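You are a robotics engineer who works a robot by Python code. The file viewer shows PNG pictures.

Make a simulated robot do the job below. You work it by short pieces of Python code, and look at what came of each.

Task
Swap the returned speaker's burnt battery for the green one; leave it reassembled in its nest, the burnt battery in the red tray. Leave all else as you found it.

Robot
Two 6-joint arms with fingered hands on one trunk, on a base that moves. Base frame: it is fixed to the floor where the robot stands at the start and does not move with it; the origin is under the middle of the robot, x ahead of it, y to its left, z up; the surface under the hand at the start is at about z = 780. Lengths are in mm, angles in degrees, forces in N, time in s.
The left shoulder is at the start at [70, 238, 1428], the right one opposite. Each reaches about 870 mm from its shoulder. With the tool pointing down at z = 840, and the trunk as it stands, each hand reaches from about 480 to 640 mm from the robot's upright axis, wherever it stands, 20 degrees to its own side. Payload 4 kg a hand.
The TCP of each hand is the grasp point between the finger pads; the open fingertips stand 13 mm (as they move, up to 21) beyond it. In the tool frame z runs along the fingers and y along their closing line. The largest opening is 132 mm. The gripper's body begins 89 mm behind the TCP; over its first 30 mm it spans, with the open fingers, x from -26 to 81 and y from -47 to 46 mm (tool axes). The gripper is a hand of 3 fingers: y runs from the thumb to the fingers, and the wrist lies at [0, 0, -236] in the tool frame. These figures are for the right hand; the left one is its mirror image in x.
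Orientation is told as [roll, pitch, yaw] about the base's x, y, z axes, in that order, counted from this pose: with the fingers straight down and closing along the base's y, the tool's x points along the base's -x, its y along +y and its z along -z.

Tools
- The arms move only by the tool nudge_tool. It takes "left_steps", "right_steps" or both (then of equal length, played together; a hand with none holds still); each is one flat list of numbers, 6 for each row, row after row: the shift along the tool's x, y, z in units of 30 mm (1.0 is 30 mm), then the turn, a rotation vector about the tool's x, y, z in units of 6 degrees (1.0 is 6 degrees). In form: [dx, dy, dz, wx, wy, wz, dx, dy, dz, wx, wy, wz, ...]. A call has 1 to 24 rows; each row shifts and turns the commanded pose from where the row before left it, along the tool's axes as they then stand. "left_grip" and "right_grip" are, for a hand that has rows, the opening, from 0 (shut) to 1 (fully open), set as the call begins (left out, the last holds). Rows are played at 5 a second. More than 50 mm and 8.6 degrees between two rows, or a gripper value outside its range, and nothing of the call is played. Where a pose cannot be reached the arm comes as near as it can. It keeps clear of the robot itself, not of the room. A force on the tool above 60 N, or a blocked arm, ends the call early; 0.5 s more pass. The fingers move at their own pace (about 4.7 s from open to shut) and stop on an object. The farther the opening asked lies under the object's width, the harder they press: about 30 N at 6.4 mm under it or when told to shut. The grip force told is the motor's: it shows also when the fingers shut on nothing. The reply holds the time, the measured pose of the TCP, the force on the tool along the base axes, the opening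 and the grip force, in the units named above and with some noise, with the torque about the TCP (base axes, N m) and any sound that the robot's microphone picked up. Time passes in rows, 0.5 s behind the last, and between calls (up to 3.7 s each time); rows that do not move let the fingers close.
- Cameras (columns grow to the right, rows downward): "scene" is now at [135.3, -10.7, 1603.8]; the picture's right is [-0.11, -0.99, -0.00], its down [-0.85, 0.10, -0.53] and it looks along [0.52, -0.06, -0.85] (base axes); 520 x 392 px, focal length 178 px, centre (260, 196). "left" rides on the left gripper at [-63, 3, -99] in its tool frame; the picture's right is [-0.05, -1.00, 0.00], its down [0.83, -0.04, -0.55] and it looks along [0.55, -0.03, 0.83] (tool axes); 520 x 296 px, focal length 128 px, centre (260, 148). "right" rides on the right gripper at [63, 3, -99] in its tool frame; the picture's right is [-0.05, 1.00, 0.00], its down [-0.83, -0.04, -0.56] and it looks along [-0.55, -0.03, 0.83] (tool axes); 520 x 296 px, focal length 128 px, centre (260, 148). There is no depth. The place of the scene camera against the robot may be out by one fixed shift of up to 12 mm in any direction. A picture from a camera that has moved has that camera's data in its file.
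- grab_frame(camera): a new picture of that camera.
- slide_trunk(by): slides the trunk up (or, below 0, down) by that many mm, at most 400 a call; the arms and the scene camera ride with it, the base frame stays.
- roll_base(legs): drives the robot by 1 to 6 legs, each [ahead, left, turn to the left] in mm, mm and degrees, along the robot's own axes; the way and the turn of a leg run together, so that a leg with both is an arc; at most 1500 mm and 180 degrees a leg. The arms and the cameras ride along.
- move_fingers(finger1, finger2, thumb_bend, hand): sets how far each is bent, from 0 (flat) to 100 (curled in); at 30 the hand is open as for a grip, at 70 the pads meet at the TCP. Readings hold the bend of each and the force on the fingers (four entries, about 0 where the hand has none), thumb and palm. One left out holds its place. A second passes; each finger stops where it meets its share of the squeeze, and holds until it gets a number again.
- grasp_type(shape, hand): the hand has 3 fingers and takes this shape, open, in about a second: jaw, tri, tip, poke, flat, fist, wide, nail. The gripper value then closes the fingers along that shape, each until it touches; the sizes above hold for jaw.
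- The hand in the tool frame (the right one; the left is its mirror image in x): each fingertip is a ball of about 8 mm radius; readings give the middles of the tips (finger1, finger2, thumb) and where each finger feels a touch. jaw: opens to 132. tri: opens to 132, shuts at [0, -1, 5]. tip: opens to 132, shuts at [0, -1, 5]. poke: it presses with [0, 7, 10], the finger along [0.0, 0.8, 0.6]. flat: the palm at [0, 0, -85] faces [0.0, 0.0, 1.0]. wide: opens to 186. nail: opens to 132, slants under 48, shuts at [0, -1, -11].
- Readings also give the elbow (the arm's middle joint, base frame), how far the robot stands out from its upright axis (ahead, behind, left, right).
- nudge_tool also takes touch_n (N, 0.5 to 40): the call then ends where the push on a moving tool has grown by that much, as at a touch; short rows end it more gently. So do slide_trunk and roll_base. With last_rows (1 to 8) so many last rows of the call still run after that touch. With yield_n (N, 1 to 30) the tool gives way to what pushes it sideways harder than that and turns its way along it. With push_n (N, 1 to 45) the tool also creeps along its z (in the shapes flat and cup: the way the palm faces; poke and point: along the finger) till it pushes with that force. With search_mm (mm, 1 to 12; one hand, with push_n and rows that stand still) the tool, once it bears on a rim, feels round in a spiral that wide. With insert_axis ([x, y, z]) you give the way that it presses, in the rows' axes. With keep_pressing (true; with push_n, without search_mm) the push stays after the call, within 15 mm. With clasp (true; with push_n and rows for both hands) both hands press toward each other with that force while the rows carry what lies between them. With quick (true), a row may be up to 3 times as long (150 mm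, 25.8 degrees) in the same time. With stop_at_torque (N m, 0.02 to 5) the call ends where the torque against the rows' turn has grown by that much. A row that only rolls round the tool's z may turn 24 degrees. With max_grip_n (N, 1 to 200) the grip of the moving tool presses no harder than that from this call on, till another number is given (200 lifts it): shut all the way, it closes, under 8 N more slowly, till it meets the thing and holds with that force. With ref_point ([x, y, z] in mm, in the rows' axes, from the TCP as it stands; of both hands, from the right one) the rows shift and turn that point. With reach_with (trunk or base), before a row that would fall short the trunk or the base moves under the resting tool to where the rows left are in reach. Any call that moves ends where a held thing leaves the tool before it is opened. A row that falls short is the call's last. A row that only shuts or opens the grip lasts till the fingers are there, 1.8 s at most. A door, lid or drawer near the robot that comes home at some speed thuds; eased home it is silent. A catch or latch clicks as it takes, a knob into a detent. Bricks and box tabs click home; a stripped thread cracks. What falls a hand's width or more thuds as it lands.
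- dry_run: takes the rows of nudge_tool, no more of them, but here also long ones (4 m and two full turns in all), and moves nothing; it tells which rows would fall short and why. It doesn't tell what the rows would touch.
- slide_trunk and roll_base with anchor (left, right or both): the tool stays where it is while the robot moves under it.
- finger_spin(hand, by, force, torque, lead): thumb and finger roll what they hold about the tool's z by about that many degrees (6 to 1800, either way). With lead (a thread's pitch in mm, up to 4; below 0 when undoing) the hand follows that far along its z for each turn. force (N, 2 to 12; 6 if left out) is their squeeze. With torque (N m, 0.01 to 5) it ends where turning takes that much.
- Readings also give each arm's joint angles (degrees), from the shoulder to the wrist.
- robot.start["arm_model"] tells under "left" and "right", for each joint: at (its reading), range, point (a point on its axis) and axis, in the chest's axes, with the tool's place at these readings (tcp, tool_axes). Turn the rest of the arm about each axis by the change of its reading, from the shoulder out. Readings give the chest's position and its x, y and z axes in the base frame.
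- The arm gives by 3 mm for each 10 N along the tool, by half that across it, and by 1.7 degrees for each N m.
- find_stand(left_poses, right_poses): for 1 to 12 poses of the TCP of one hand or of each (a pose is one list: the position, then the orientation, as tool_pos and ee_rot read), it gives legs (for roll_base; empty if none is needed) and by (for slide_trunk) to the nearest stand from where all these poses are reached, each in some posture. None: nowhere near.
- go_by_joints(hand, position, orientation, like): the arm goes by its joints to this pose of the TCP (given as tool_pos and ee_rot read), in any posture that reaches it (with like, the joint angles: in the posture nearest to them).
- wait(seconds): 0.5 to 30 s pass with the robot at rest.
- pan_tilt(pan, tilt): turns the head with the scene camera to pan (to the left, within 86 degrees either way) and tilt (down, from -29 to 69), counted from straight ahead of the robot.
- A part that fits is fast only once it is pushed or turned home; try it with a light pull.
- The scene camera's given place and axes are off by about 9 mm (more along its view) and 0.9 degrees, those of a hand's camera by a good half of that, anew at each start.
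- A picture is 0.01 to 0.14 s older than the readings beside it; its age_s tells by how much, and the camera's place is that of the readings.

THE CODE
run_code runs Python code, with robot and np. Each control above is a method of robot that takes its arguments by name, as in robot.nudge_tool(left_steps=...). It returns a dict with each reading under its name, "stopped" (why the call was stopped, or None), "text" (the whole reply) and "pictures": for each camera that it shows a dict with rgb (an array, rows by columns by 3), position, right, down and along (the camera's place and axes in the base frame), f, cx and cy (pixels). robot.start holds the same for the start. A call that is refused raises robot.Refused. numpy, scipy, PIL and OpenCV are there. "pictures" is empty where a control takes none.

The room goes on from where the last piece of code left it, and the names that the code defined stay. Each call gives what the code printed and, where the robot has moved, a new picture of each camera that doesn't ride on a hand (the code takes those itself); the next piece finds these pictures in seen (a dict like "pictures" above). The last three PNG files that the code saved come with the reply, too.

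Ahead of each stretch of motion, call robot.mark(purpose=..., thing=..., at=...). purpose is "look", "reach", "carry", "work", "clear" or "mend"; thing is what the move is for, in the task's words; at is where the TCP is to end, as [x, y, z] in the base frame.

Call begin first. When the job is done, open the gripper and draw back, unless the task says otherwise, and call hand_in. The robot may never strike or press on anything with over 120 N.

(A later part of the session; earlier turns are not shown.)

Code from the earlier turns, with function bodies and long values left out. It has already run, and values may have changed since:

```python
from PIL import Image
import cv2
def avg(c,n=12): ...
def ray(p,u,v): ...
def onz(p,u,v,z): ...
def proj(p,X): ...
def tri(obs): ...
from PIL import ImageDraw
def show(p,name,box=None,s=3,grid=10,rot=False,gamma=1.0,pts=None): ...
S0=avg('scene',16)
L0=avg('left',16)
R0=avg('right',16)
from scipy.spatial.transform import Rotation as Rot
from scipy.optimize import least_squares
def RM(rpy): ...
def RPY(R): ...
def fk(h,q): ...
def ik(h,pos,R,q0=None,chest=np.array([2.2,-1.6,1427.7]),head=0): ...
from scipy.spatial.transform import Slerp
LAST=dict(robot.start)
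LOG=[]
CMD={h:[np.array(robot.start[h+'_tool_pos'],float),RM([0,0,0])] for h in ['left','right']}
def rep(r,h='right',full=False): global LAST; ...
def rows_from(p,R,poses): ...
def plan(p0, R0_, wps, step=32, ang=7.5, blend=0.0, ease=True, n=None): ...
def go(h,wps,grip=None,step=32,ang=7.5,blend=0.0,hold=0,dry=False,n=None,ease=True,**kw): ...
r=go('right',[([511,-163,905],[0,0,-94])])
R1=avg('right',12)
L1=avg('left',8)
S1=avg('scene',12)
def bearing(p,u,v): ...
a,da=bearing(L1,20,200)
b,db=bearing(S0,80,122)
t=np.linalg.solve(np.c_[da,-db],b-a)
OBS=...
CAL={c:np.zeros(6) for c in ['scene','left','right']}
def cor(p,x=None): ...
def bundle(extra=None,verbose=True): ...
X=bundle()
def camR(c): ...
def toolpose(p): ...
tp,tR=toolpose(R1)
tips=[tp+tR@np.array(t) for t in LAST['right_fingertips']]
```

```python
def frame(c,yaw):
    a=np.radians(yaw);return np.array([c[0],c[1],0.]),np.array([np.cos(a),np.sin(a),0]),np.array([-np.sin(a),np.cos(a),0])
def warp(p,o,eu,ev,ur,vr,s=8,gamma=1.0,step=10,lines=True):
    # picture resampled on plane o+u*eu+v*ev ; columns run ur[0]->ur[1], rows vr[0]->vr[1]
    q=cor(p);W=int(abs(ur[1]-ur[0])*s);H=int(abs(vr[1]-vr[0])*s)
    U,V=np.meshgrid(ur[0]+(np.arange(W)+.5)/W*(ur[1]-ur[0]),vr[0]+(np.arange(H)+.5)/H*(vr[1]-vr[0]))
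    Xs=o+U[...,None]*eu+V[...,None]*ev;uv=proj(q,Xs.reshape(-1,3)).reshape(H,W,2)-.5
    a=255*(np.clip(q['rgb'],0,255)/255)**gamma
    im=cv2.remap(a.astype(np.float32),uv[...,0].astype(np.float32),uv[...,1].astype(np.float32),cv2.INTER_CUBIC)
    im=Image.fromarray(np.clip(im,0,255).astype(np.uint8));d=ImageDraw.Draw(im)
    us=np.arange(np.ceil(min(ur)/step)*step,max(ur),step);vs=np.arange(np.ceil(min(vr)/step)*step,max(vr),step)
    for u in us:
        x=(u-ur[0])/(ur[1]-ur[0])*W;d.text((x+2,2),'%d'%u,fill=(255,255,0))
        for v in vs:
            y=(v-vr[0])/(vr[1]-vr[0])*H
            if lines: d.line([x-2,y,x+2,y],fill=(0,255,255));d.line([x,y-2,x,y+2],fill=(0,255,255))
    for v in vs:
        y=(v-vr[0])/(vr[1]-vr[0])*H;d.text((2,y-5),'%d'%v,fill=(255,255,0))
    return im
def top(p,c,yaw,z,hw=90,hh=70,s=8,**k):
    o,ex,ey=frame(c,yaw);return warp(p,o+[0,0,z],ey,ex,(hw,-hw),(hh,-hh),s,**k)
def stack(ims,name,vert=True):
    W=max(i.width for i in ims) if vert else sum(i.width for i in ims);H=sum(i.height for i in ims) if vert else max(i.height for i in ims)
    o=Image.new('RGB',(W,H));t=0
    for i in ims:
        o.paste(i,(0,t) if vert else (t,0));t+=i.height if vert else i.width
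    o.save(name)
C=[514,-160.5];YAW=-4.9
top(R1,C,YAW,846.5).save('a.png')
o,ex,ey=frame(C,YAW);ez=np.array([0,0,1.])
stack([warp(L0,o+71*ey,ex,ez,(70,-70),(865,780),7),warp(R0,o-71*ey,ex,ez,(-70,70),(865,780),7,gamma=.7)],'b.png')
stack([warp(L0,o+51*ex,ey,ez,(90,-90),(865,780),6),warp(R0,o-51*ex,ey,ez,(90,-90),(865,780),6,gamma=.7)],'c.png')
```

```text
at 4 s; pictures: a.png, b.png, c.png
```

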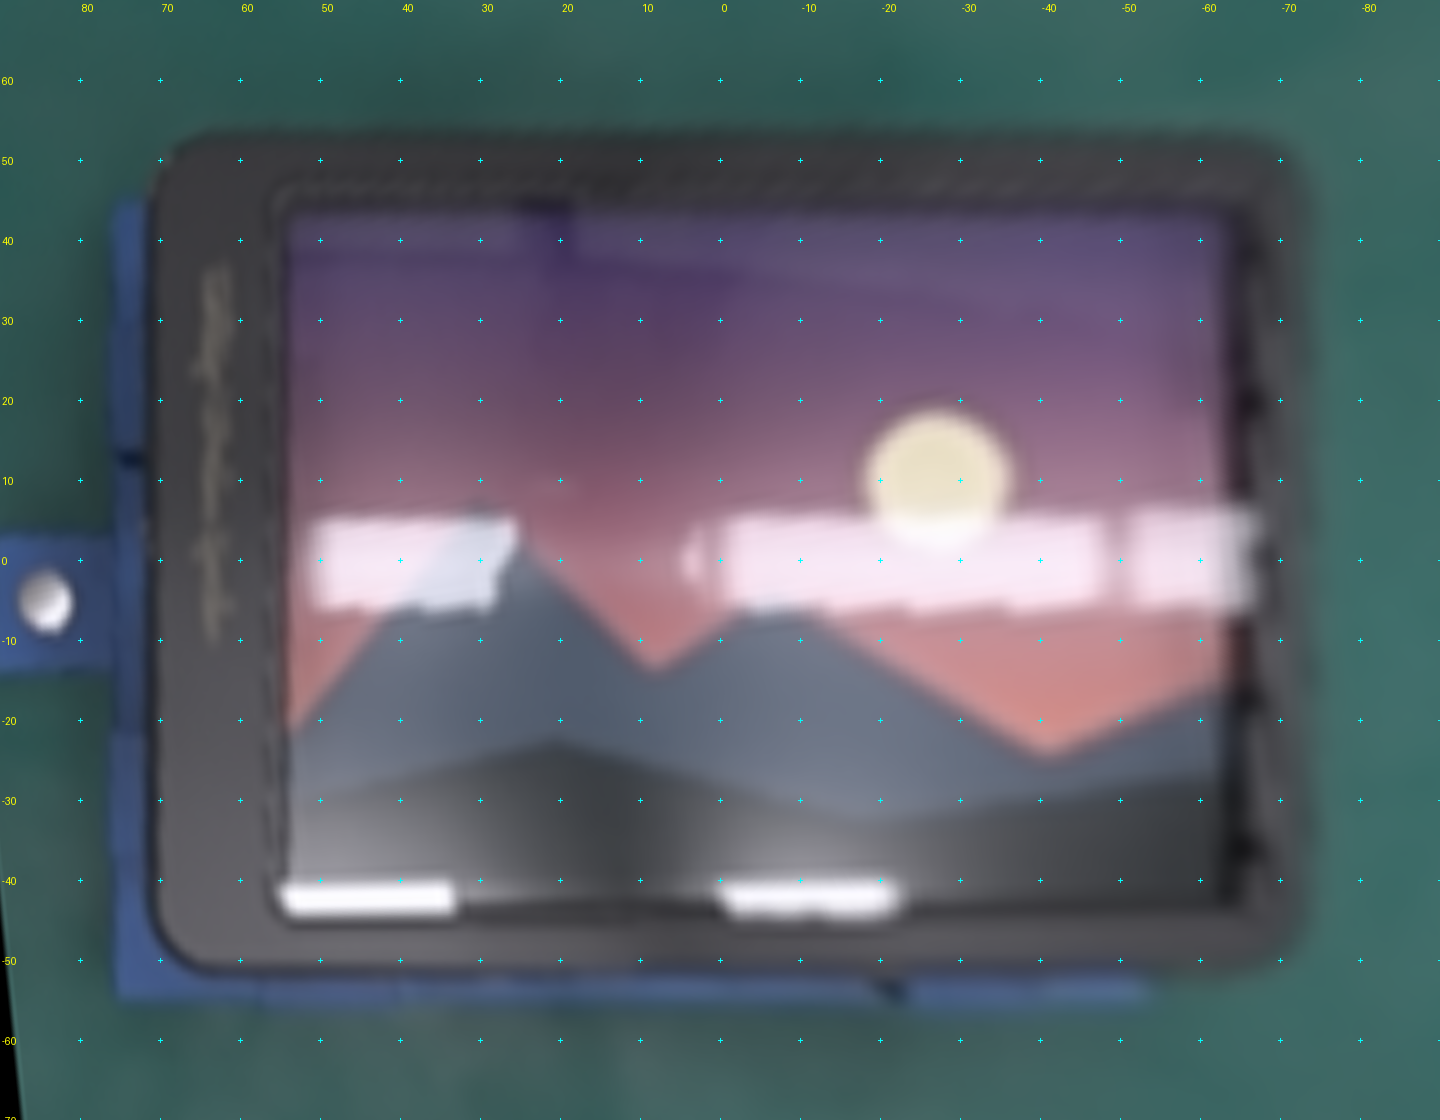

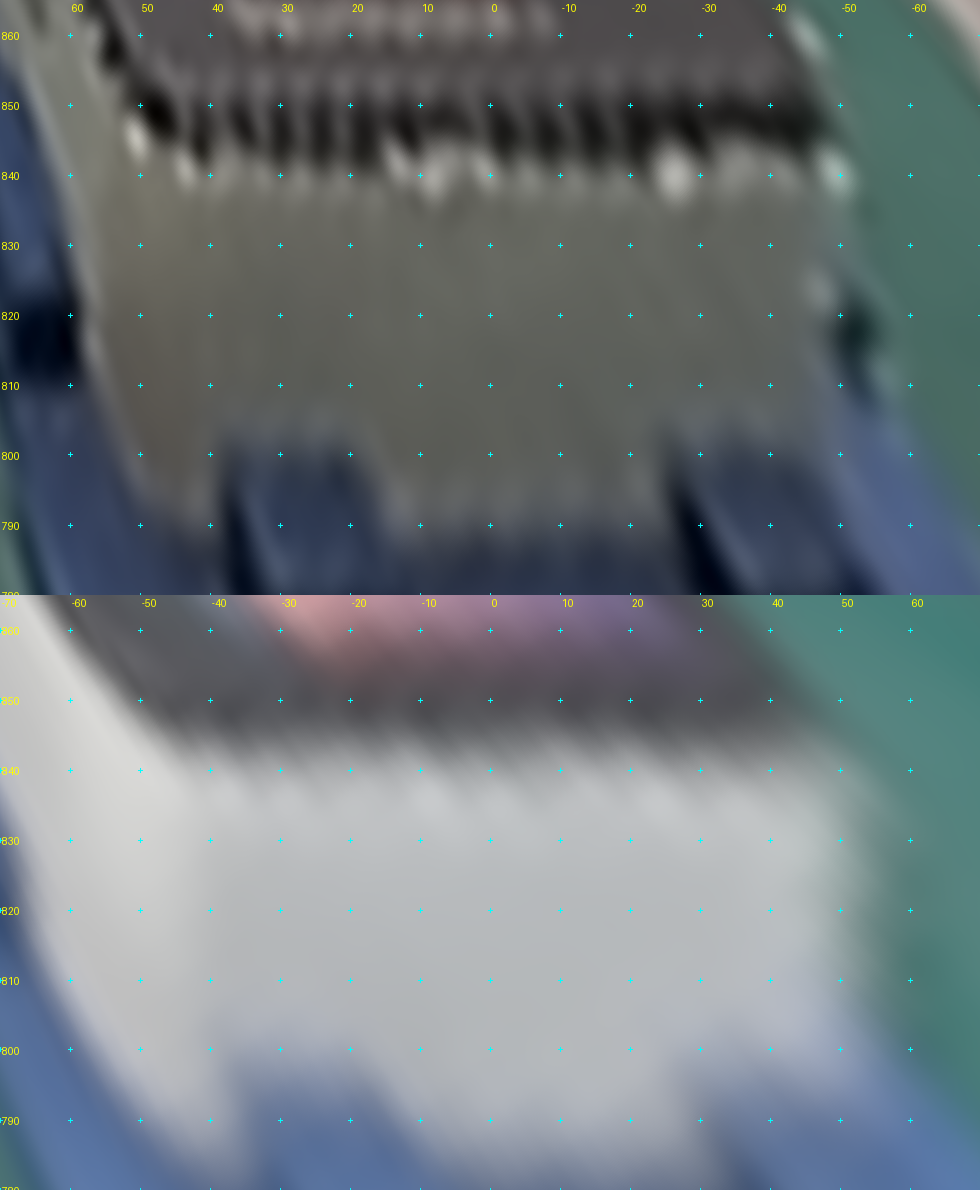

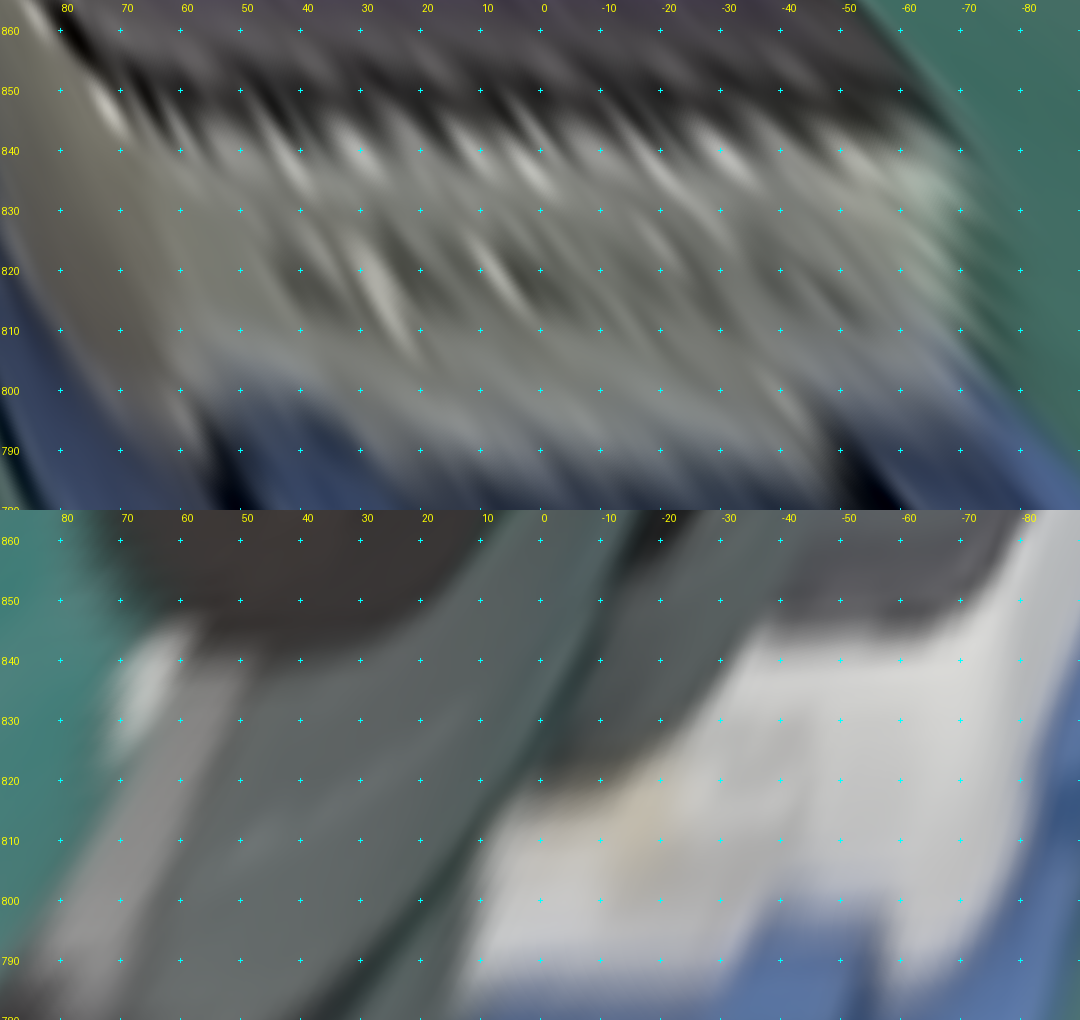

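```python
CMD['right']=[np.array(LAST['right_tool_pos'],float),RM(LAST['right_ee_rot'])]
go('right',[([513.5,-162.5,872],[0,0,-94.9]),([513.5,-162.5,850],[0,0,-94.9]),([513.5,-162.5,895],[0,0,-94.9])],dry=True,step=10)
T={'lid':([514,-161,852],-95,0),'above':([514,-161,930],-95,0),'in':([497,-145,805],-95,0),'abovein':([497,-145,900],-95,0),'green':([475,-403,797],85,165),'greenup':([475,-403,880],85,165),'tray':([615,62,800],-95,20),'trayup':([615,62,860],-95,20),'park':([595,-365,795],-95,0),'in85':([497,-145,805],85,-165),'in85up':([497,-145,880],85,-165)}
for b in [(60,110,0,1380),(50,130,0,1370),(40,90,5,1380),(30,0,12,1380),(40,140,0,1350)]:
    print(b)
    for k,(pos,yaw,q7) in T.items():
        q,e=ik('right',pos,RM([0,0,yaw]),[20,0,0,70,0,-90,q7],chest=np.array([b[0]+4,b[1],b[3]]),head=b[2]);print('   ',k,q,round(e,1))
```

```text
13 rows right hand would fall short: row 3, 11, 12, 13 (row 3: the arm would meet the robot's body; short by 10.0 mm and 2.0 degrees; the last pose is in reach with the trunk moved by 50.0 mm; with reach_with the robot looks for a place from which the rows are in reach)
right fingertips at the last pose, as now bent (base frame): [[589.0, -156.0, 890.0], [587.0, -180.0, 890.0], [439.0, -155.0, 891.0]]
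(60, 110, 0, 1380)
    lid [  6.6   5.9   0.   92.4   6.  -99.1   5.3] 0.0
    above [   9.2    7.2    0.   103.5    7.8 -112.7    6.8] 0.0
    in [  3.5   2.9   0.   87.8   3.  -91.4   4.9] 0.0
    abovein [   4.9    3.8    0.   103.5    4.1 -108.4    6. ] 0.0
    green [  5.3  36.1   0.   67.5  37.  -77.3 171.6] 0.0
    greenup [  6.2  43.5   0.   75.5  45.  -87.5 172. ] 25.8
    tray [ 35.8 -18.5   0.   35.8 -15.5 -73.8  20.5] 0.0
    trayup [ 30.7 -20.9   0.   54.6 -17.8 -87.4  16.9] 0.0
    park [ 36.   23.2   0.   31.4  19.7 -71.  -15.8] 0.0
    in85 [   3.2    2.9    0.    88.2    2.9  -91.5 -172. ] 16.2
    in85up [   3.9    4.7    0.   101.     5.7 -104.9 -172. ] 10.8
(50, 130, 0, 1370)
    lid [   8.6    9.1    0.    91.3    9.2 -100.     5.2] 0.0
    above [  11.4   11.1    0.   102.    11.9 -113.3    7.5] 0.0
    in [  5.3   6.    0.   87.2   6.1 -92.7   4.7] 0.0
    abovein [   7.     7.8    0.   102.4    8.3 -109.4    6.8] 0.0
    green [  8.6  37.4   0.   63.5  38.  -77.6 168.9] 0.0
    greenup [  7.7  45.1   0.   74.2  45.7 -87.8 172. ] 16.1
    tray [ 36.  -16.7   0.   38.4 -13.8 -76.1  18.4] 0.0
    trayup [ 31.9 -18.8   0.   55.8 -15.8 -89.3  15.4] 0.0
    park [ 45.8  24.1   0.   15.6  18.3 -65.3 -20.7] 0.0
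    in85 [   4.7    6.1    0.    88.2    6.2  -92.8 -172. ] 16.9
    in85up [   5.9    8.2    0.   100.2    9.1 -105.9 -172. ] 7.9
(40, 90, 5, 1380)
    lid [  6.    9.3   0.   92.6   9.4 -98.7  10.4] 0.0
    above [   8.5   11.5    0.   103.8   12.3 -112.1   13. ] 0.0
    in [  3.2   5.9   0.   87.9   5.9 -91.2   9.8] 0.0
    abovein [   4.4    7.7    0.   103.6    8.2 -108.1   11.9] 0.0
    green [  3.5  39.2   0.   65.   42.2 -75.2 172. ] 14.4
    greenup [  4.   47.2   0.   72.1  50.8 -84.8 172. ] 42.5
    tray [ 38.7 -15.3   0.   32.4 -12.4 -72.6  23.5] 0.0
    trayup [ 33.1 -17.2   0.   52.6 -14.3 -87.2  20.4] 0.0
    park [ 31.7  26.5   0.   36.1  23.5 -72.4 -12.3] 0.0
    in85 [   3.1    5.9    0.    87.9    5.9  -91.2 -170.2] 0.0
    in85up [   3.7    7.3    0.   100.8    7.6 -104.6 -168.6] 0.0
(30, 0, 12, 1380)
    lid [  4.1   3.7   0.   95.6   3.8 -99.8  17.4] 0.0
    above [   6.8    4.6    0.   106.7    5.1 -113.6   18.5] 0.0
    in [  1.7   0.2   0.   90.    0.3 -91.8  17. ] 0.0
    abovein [   3.1    0.4    0.   105.6    0.4 -108.9   17.1] 0.0
    green [ -0.3  39.2   0.   64.7  48.3 -73.8 172. ] 63.6
    greenup [ -0.2  47.8   0.   71.6  57.5 -82.9 172. ] 94.9
    tray [ 50.4 -16.    0.   10.8 -11.2 -62.4  34.6] 4.2
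    trayup [ 38.7 -18.    0.   42.9 -13.9 -83.3  30.1] 0.0
    park [ 17.6  27.4   0.   57.6  26.6 -78.7   2.4] 0.0
    in85 [   1.6    0.2    0.    90.     0.3  -91.8 -163. ] 0.0
    in85up [   2.4    0.3    0.   102.8    0.4 -105.3 -162.9] 0.0
(40, 140, 0, 1350)
    lid [  10.8   10.9    0.    91.8   11.  -102.7    5.4] 0.0
    above [  14.    13.2    0.   101.6   14.4 -115.     8. ] 2.8
    in [  7.1   7.8   0.   88.4   7.8 -95.7   4.8] 0.0
    abovein [   9.6    9.9    0.   102.5   10.6 -112.1    7.3] 0.0
    green [ 10.6  38.9   0.   63.5  38.8 -79.9 168.4] 0.0
    greenup [ 10.   46.5   0.   74.   46.3 -90.  172. ] 13.2
    tray [ 36.3 -16.    0.   42.  -13.  -79.8  17. ] 0.0
    trayup [ 33.5 -17.9   0.   57.3 -14.8 -92.2  14.6] 0.0
    park [ 50.5  24.9   0.   10.8  17.2 -65.1 -22.2] 0.6
    in85 [   6.3    8.     0.    89.7    8.3  -95.8 -172. ] 16.3
    in85up [   8.4   10.     0.   100.5   11.  -108.7 -172. ] 5.6
at 4 s; pictures: scene
```

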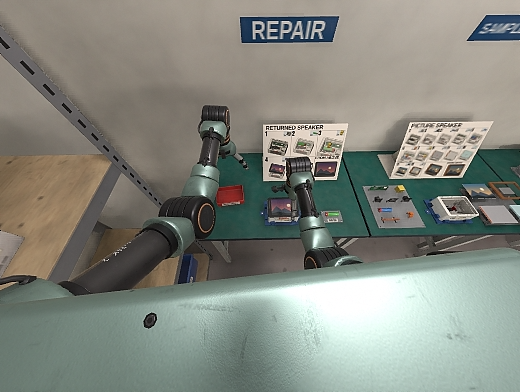

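```python
def dry_stand(b,seq):
    Cz=Rot.from_euler('z',b[2],degrees=True).as_matrix()
    poses=[(Cz.T@(np.array(p,float)-[b[0],b[1],b[3]]),Cz.T@RM([0,0,y] if np.isscalar(y) else y)) for p,y in seq]
    r=robot.dry_run(right_steps=rows_from(*CMD['right'],poses));print(b,r['text'].split('\n')[0])
seq=[([497,-175,913],-86),([514,-161,900],-95),([514,-161,850],-95),([514,-161,900],-95),([595,-365,880],-95),([595,-365,790],-95),([595,-365,850],-95),([497,-145,890],-95),([497,-145,800],-95),([497,-145,880],-95),([560,-40,880],-95),([612,62,850],-95),([612,62,797],-95),([612,62,850],-95),([540,-160,890],-95),([475,-403,860],-95),([475,-403,795],-95),([475,-403,870],-95),([490,-280,885],-5),([497,-145,880],85),([497,-145,800],85)]
for b in [(25,0,11,-55),(30,0,12,-55),(30,15,10,-55),(20,10,12,-70)]: dry_stand(b,seq)
```

```text
(25, 0, 11, -55) right hand would fall short: row 11, 12, 13, 14, 15 (row 11: the arm would meet the robot's body; short by 53.0 mm and 0.0 degrees; another posture of the arm reaches the last pose; with reach_with the robot looks for a place from which the rows are in reach)
(30, 0, 12, -55) right hand would fall short: row 11, 12, 13, 14, 15 (row 11: the arm would meet the robot's body; short by 45.0 mm and 0.0 degrees; another posture of the arm reaches the last pose; with reach_with the robot looks for a place from which the rows are in reach)
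(30, 15, 10, -55) right hand would fall short: row 11, 12, 13, 14, 15 (row 11: the arm would meet the robot's body; short by 46.0 mm and 0.0 degrees; another posture of the arm reaches the last pose; with reach_with the robot looks for a place from which the rows are in reach)
(20, 10, 12, -70) right hand would fall short: row 11, 12, 13, 14, 15 (row 11: the arm would meet the robot's body; short by 26.0 mm and 0.0 degrees; another posture of the arm reaches the last pose; with reach_with the robot looks for a place from which the rows are in reach)
at 4 s; pictures: scene
```

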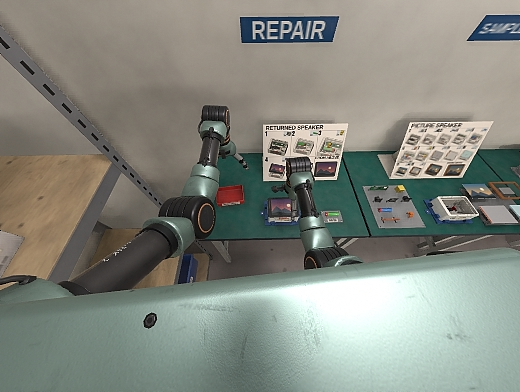

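```python
def lean(yaw,tilt,head):
    # tool leans so that its tip points out toward bearing 'head'
    a=np.radians(head);ax=np.array([np.sin(a),-np.cos(a),0])
    return RPY(Rot.from_rotvec(ax*np.radians(tilt)).as_matrix()@RM([0,0,yaw]))
print(RM(lean(-95,20,90))[:,2])
for b in [(20,20,12,-65),(25,30,12,-60)]:
  for tilt,hd in [(12,60),(18,60),(18,80),(24,70)]:
    yw=hd-90
    seq=[([497,-145,880],-95),([560,-40,885],lean((yw-95)/2,tilt*.6,hd)),([618,72,850],lean(yw,tilt,hd)),([622,78,797],lean(yw,tilt,hd)),([618,72,850],lean(yw,tilt,hd)),([540,-160,890],-95)]
    print(tilt,hd,end=' ');dry_stand(b,seq)
    print('    ',[ik('right',p,RM([0,0,y] if np.isscalar(y) else y),[20,0,0,70,0,-90,0],chest=np.array([b[0]+4,b[1],1427+b[3]]),head=b[2])[0][:2].round(0).tolist() for p,y in seq])
# shelf front edge and left hand clearance
for uv in [(50,90),(165,103),(183,115),(135,175)]:
    print(uv,[onz(cor(L1),*uv,z) for z in (900,1000)])
print([onz(cor(S0),*uv,z) for uv in [(103,156),(113,163),(42,280)] for z in (900,1000)])
```

```text
[-0.   0.3 -0.9]
12 60 (20, 20, 12, -65) right hand would fall short: row 3, 4, 5, 6 (row 3: the arm would meet the robot's body; short by 107.0 mm and 27.0 degrees; another posture of the arm reaches the last pose; with reach_with the robot looks for a place from which the rows are in reach)
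     [[4.0, 5.0], [15.0, -7.0], [30.0, -15.0], [34.0, -13.0], [30.0, -15.0], [11.0, 9.0]]
18 60 (20, 20, 12, -65) right hand would fall short: row 3, 4, 5, 6 (row 3: the arm would meet the robot's body; short by 86.0 mm and 22.0 degrees; another posture of the arm reaches the last pose; with reach_with the robot looks for a place from which the rows are in reach)
     [[4.0, 5.0], [13.0, -6.0], [26.0, -13.0], [29.0, -12.0], [26.0, -13.0], [11.0, 9.0]]
18 80 (20, 20, 12, -65) every row is in reach
     [[4.0, 5.0], [16.0, -4.0], [30.0, -11.0], [35.0, -10.0], [30.0, -11.0], [11.0, 9.0]]
24 70 (20, 20, 12, -65) every row is in reach
     [[4.0, 5.0], [13.0, -3.0], [25.0, -10.0], [28.0, -9.0], [25.0, -10.0], [11.0, 9.0]]
12 60 (25, 30, 12, -60) right hand would fall short: row 3, 4, 5, 6 (row 3: the arm would meet the robot's body; short by 92.0 mm and 22.0 degrees; another posture of the arm reaches the last pose; with reach_with the robot looks for a place from which the rows are in reach)
     [[3.0, 7.0], [14.0, -6.0], [28.0, -14.0], [32.0, -13.0], [28.0, -14.0], [10.0, 10.0]]
18 60 (25, 30, 12, -60) right hand would fall short: row 3, 4, 5, 6 (row 3: the arm would meet the robot's body; short by 68.0 mm and 17.0 degrees; another posture of the arm reaches the last pose; with reach_with the robot looks for a place from which the rows are in reach)
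     [[3.0, 7.0], [12.0, -4.0], [24.0, -12.0], [27.0, -11.0], [24.0, -12.0], [10.0, 10.0]]
18 80 (25, 30, 12, -60) every row is in reach
     [[3.0, 7.0], [14.0, -3.0], [28.0, -10.0], [33.0, -9.0], [28.0, -10.0], [10.0, 10.0]]
24 70 (25, 30, 12, -60) every row is in reach
     [[3.0, 7.0], [12.0, -1.0], [23.0, -9.0], [27.0, -8.0], [23.0, -9.0], [10.0, 10.0]]
(50, 90) [array([623.2, 431.6, 900. ]), array([ 647.8,  279.6, 1000. ])]
(165, 103) [array([610.9, 244.3, 900. ]), array([ 640.8,  172.6, 1000. ])]
(183, 115) [array([590.1, 218.6, 900. ]), array([ 628.9,  157.9, 1000. ])]
(135, 175) [array([421.4, 389.8, 900. ]), array([ 532.5,  255.7, 1000. ])]
[array([894.2, 748.6, 900. ]), array([ 784.9,  640. , 1000. ]), array([837. , 679.8, 900. ]), array([ 736. ,  581.1, 1000. ]), array([290.3, 756.5, 900. ]), array([ 267.5,  646.8, 1000. ])]
at 4 s; pictures: scene
```

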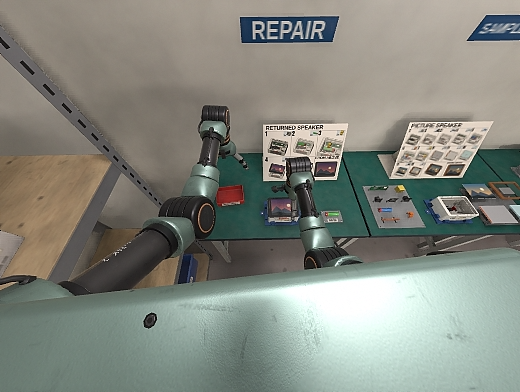

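```python
pts=[[531,352,z] for z in range(100,1600,100)]
show(cor(S0),'a.png',(0,0,260,300),4,grid=20,pts=pts)
show(cor(L1),'b.png',(0,40,260,296),4,grid=20,pts=pts[:10])
show(cor(R0),'c.png',(330,0,520,200),5,grid=20,pts=pts[:9])
```

```text
at 4 s; pictures: a.png, b.png, c.png
```

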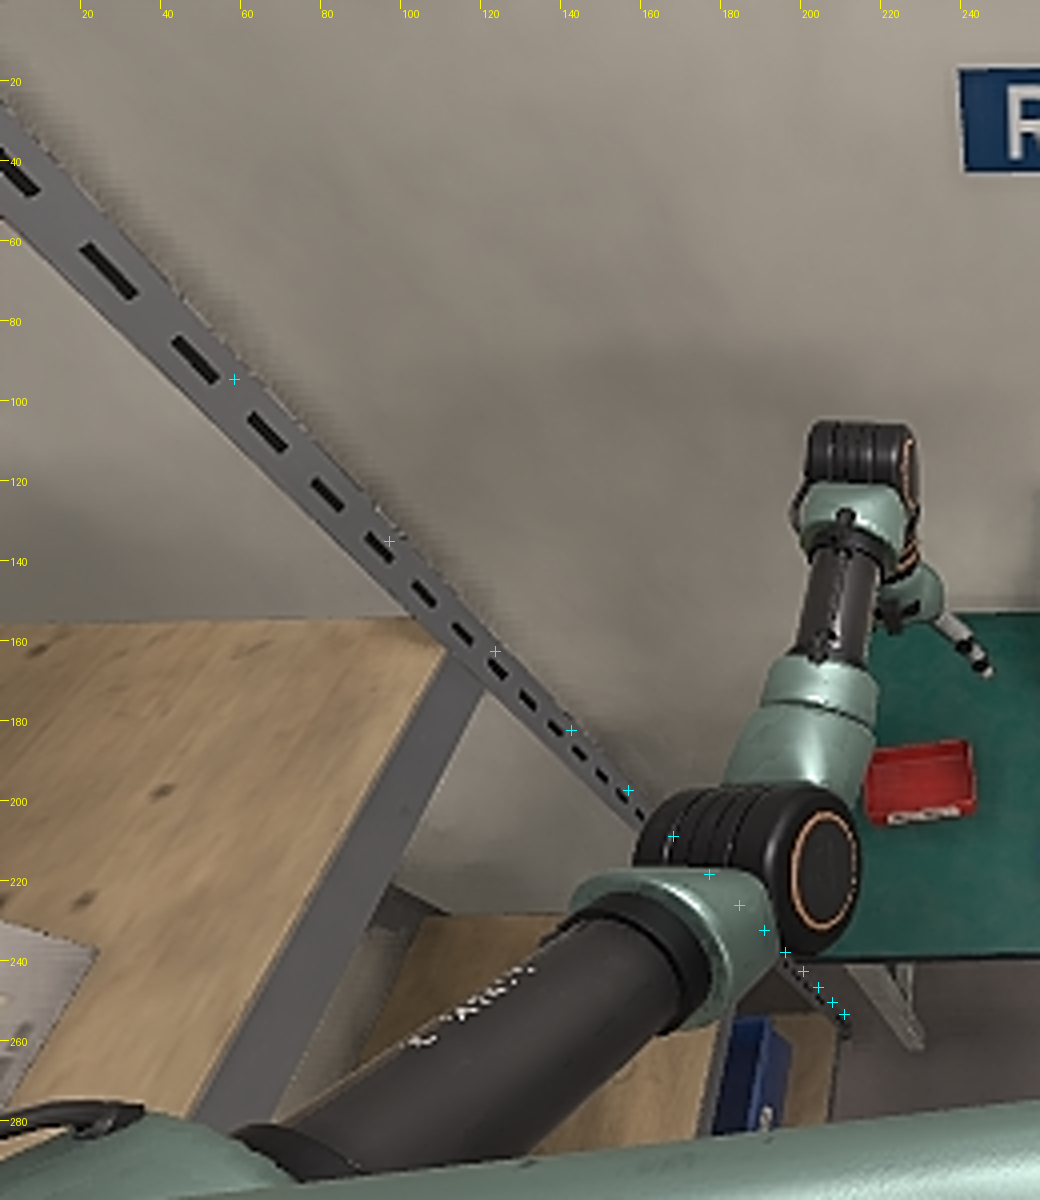

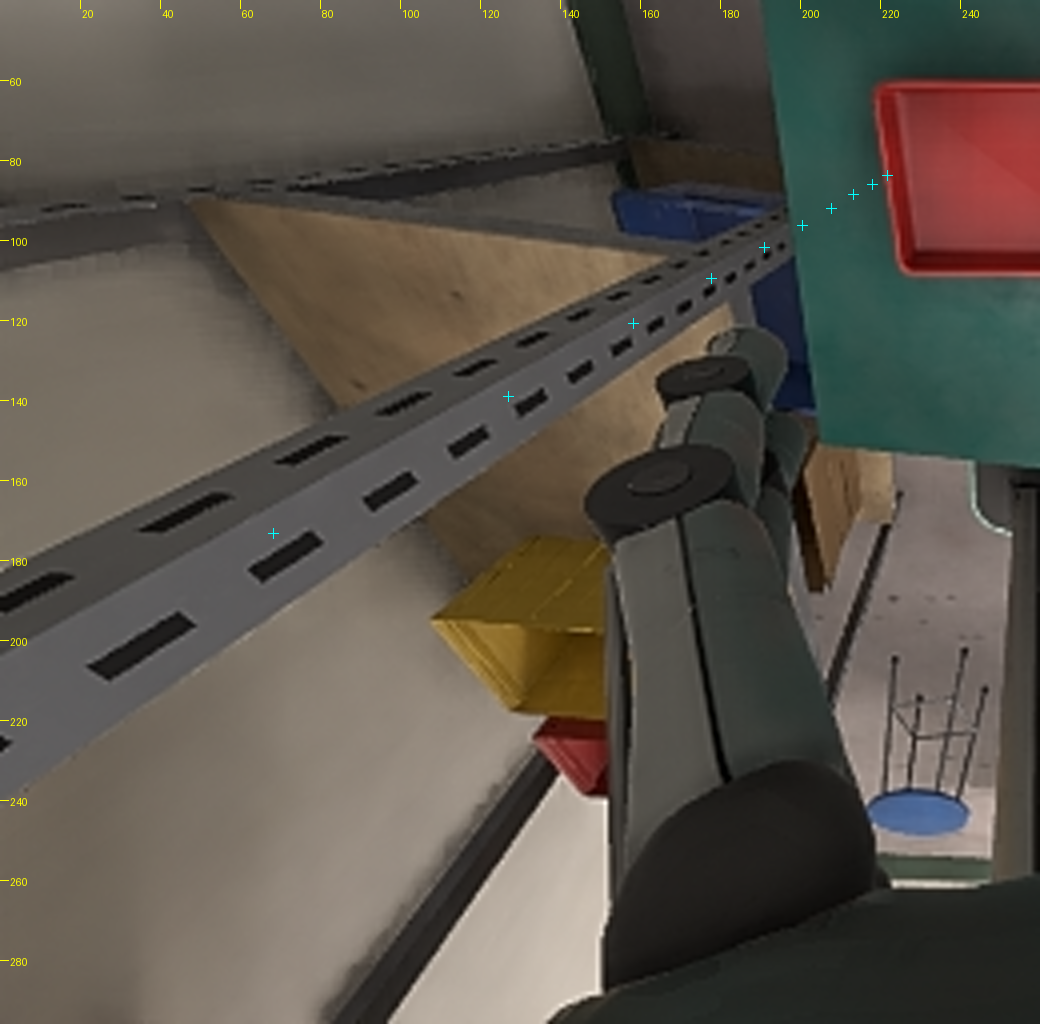

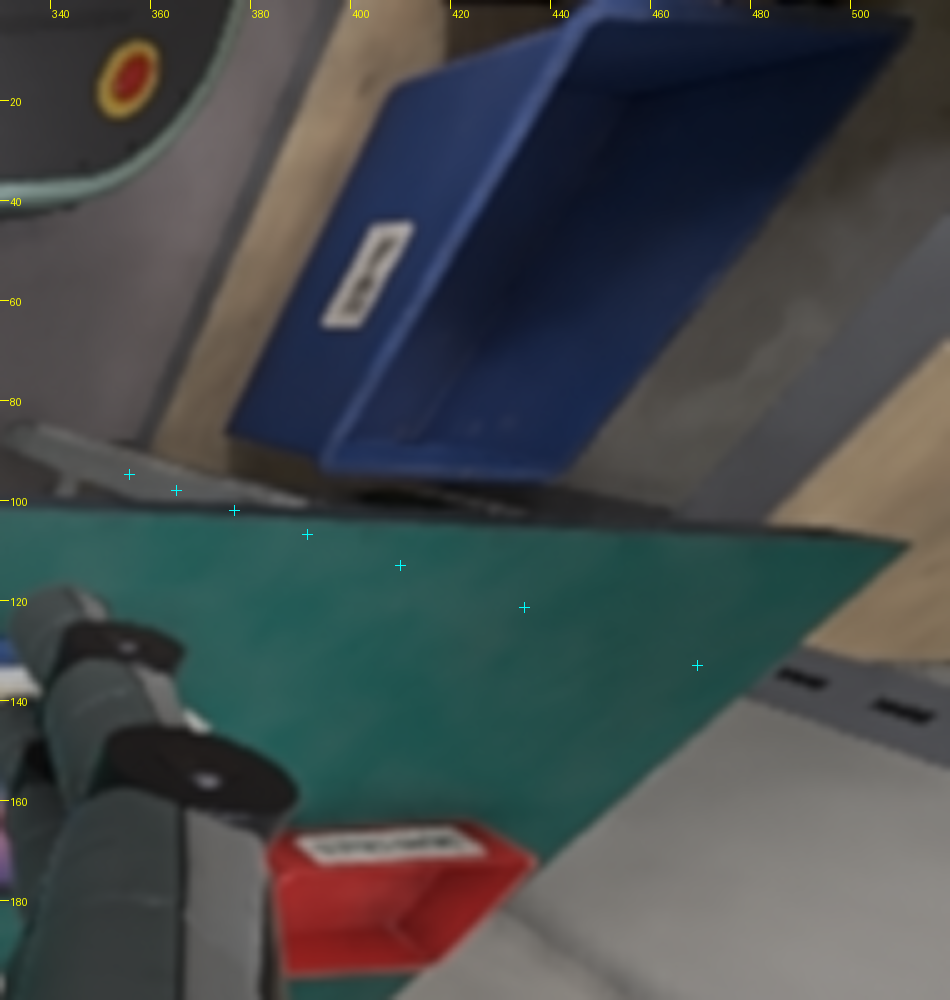

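```python
tilt,hd=21,76;yw=hd-90
seq=[([514,-161,900],-95),([595,-365,880],-95),([595,-365,788],-95),([497,-145,880],-95),([560,-40,885],lean((yw-95)/2,tilt*.6,hd)),([618,72,850],lean(yw,tilt,hd)),([622,78,797],lean(yw,tilt,hd)),([618,72,850],lean(yw,tilt,hd)),([540,-160,890],-95),([475,-403,795],-95),([490,-280,885],-5),([497,-145,880],85),([497,-145,800],85)]
dry_stand((25,17,12,-50),seq)
robot.mark(purpose='reach',thing="speaker's lid",at=[513,-163,863])
r=robot.roll_base(legs=[[27,14,12]],anchor='right');rep(r,full=True)
```

```text
(25, 17, 12, -50) every row is in reach
time: 6.0
left_tool_pos: [611.2, 218.4, 1034.8]
left_ee_rot: [0.2, 0.1, 12.3]
left_contact_force: [0.2, -0.3, 0.1]
left_torque: [0.01, 0.01, -0.03]
left_finger_gap: 131.9
left_grip_force: 0.1
left_shape: jaw
left_bend: [30.0, 30.0, 30.0]
left_finger forces: [0.1, 0.0, 0.0, 0.0, 0.1, 0.1]
left_fingertips: [[-11.5, 73.6, 5.5], [12.2, 73.9, 5.3], [-0.2, -74.5, 3.4]]
left_joint angles: [44.8, -18.4, 0.0, 56.4, -13.3, -102.3, 100.3]
left_elbow: [295.9, 216.5, 1233.3]
right_tool_pos: [497.9, -171.9, 911.4]
right_ee_rot: [-0.1, -0.1, -85.9]
right_contact_force: [0.4, -0.4, 0.4]
right_torque: [0.0, 0.0, 0.02]
right_finger_gap: 131.7
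right_grip_force: 0.0
right_shape: jaw
right_bend: [30.0, 30.0, 30.0]
right_finger forces: [0.0, 0.0, 0.1, 0.0, 0.0, 0.0]
right_fingertips: [[11.9, 74.2, 4.9], [-12.2, 74.2, 5.3], [-0.4, -75.0, 4.9]]
right_joint angles: [1.0, 9.3, 0.0, 101.5, 9.5, -102.3, 10.0]
right_elbow: [190.8, -243.6, 1111.9]
trunk travel left (down, up): [-873.0, 67.0]
robot x, y, heading: [23.7, 13.5, 12.3]
stands out: [704.0, 265.0, 306.0, 344.0]
chest position: [29.0, 17.5, 1428.0]
chest axes: [[0.9771, 0.213, -0.0023], [-0.213, 0.9771, 0.0008], [0.0024, -0.0002, 1.0]]
head pan, tilt: [-6.4, 58.1]
at 6 s; pictures: scene
```

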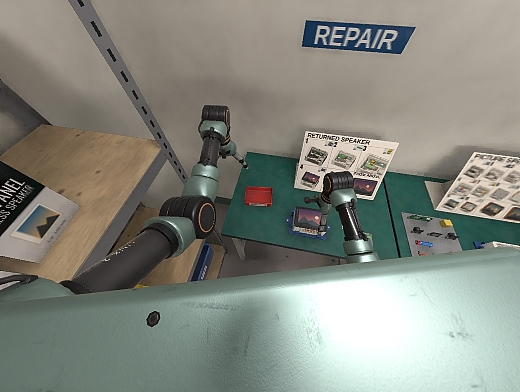

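```python
def pic(c,n=10):
    p=avg(c,n);p['cam']=c
    if c!='scene':
        tp,tR=toolpose(p);p['tp'],p['tR']=tp,tR;p['read']=np.array(LAST[c+'_tool_pos']);p['rrot']=np.array(LAST[c+'_ee_rot']);p['tips']=np.array(LAST[c+'_fingertips'])
        if c=='right': print('cam tool',tp,np.round(RPY(tR),2).tolist(),'minus reading',tp-p['read'],'minus cmd',tp-CMD[c][0])
    return p
CMD['right']=[np.array(LAST['right_tool_pos'],float),RM(LAST['right_ee_rot'])]
R2=pic('right');L2=pic('left');S2=pic('scene')
off=R2['tp']-R2['read']
tgt=np.array([514.1,-160.3,918])-off
r=go('right',[(tgt,[0,0,-94.9])],grip=0.93)
r=robot.slide_trunk(by=-50);rep(r);CMD['right'][0][2]-=50
R3=pic('right');L3=pic('left')
show(cor(R3),'a.png',(130,0,390,200),6)
show(cor(L3),'b.png',(300,90,440,190),10)
show(cor(L2),'c.png',(300,90,440,190),10,pts=[X['sun'],X['screwL']])
```

```text
cam tool [ 498.5 -172.2  912.9] [-0.31, -0.09, -85.87] minus reading [ 0.6 -0.3  1.5] minus cmd [ 0.6 -0.3  1.5]
t 7.0 stopped: None
   tool_pos=[513.0, -160.2, 918.0] | ee_rot=[0.2, 0.1, -94.9] | contact_force=[0.2, -0.8, 0.1] | torque=[-0.01, -0.03, 0.02] | finger_gap=120.4 | grip_force=0.0 | finger forces=[0.1, 0.1, 0.0, 0.1, 0.1, 0.0] | fingertips=[[11.8, 62.8, 8.1], [-12.3, 62.2, 7.7], [0.1, -59.9, 7.1]] | joint angles=[4.1, 7.5, 0.0, 99.2, 7.7, -102.9, 18.3]
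   > right joints allow a turn about the tool's z of: [150.0, -190.0]
t 8.2 stopped: None
   tool_pos=[514.3, -161.2, 869.5] | ee_rot=[0.0, 0.1, -94.9] | contact_force=[-0.6, -0.2, -0.7] | torque=[-0.01, 0.0, 0.03] | finger_gap=122.5 | grip_force=0.1 | finger forces=[0.0, 0.0, 0.1, 0.0, 0.0, 0.0] | fingertips=[[12.1, 69.2, 4.9], [-11.7, 69.1, 5.1], [-0.1, -71.0, 3.6]] | joint angles=[4.2, 7.5, 0.0, 99.0, 7.7, -102.9, 18.3]
cam tool [ 514.4 -159.9  868.4] [-0.2, 0.02, -94.9] minus reading [ 0.1  1.3 -1.1] minus cmd [0.9 0.  1.9]
at 8 s; pictures: scene, a.png, b.png, c.png
```

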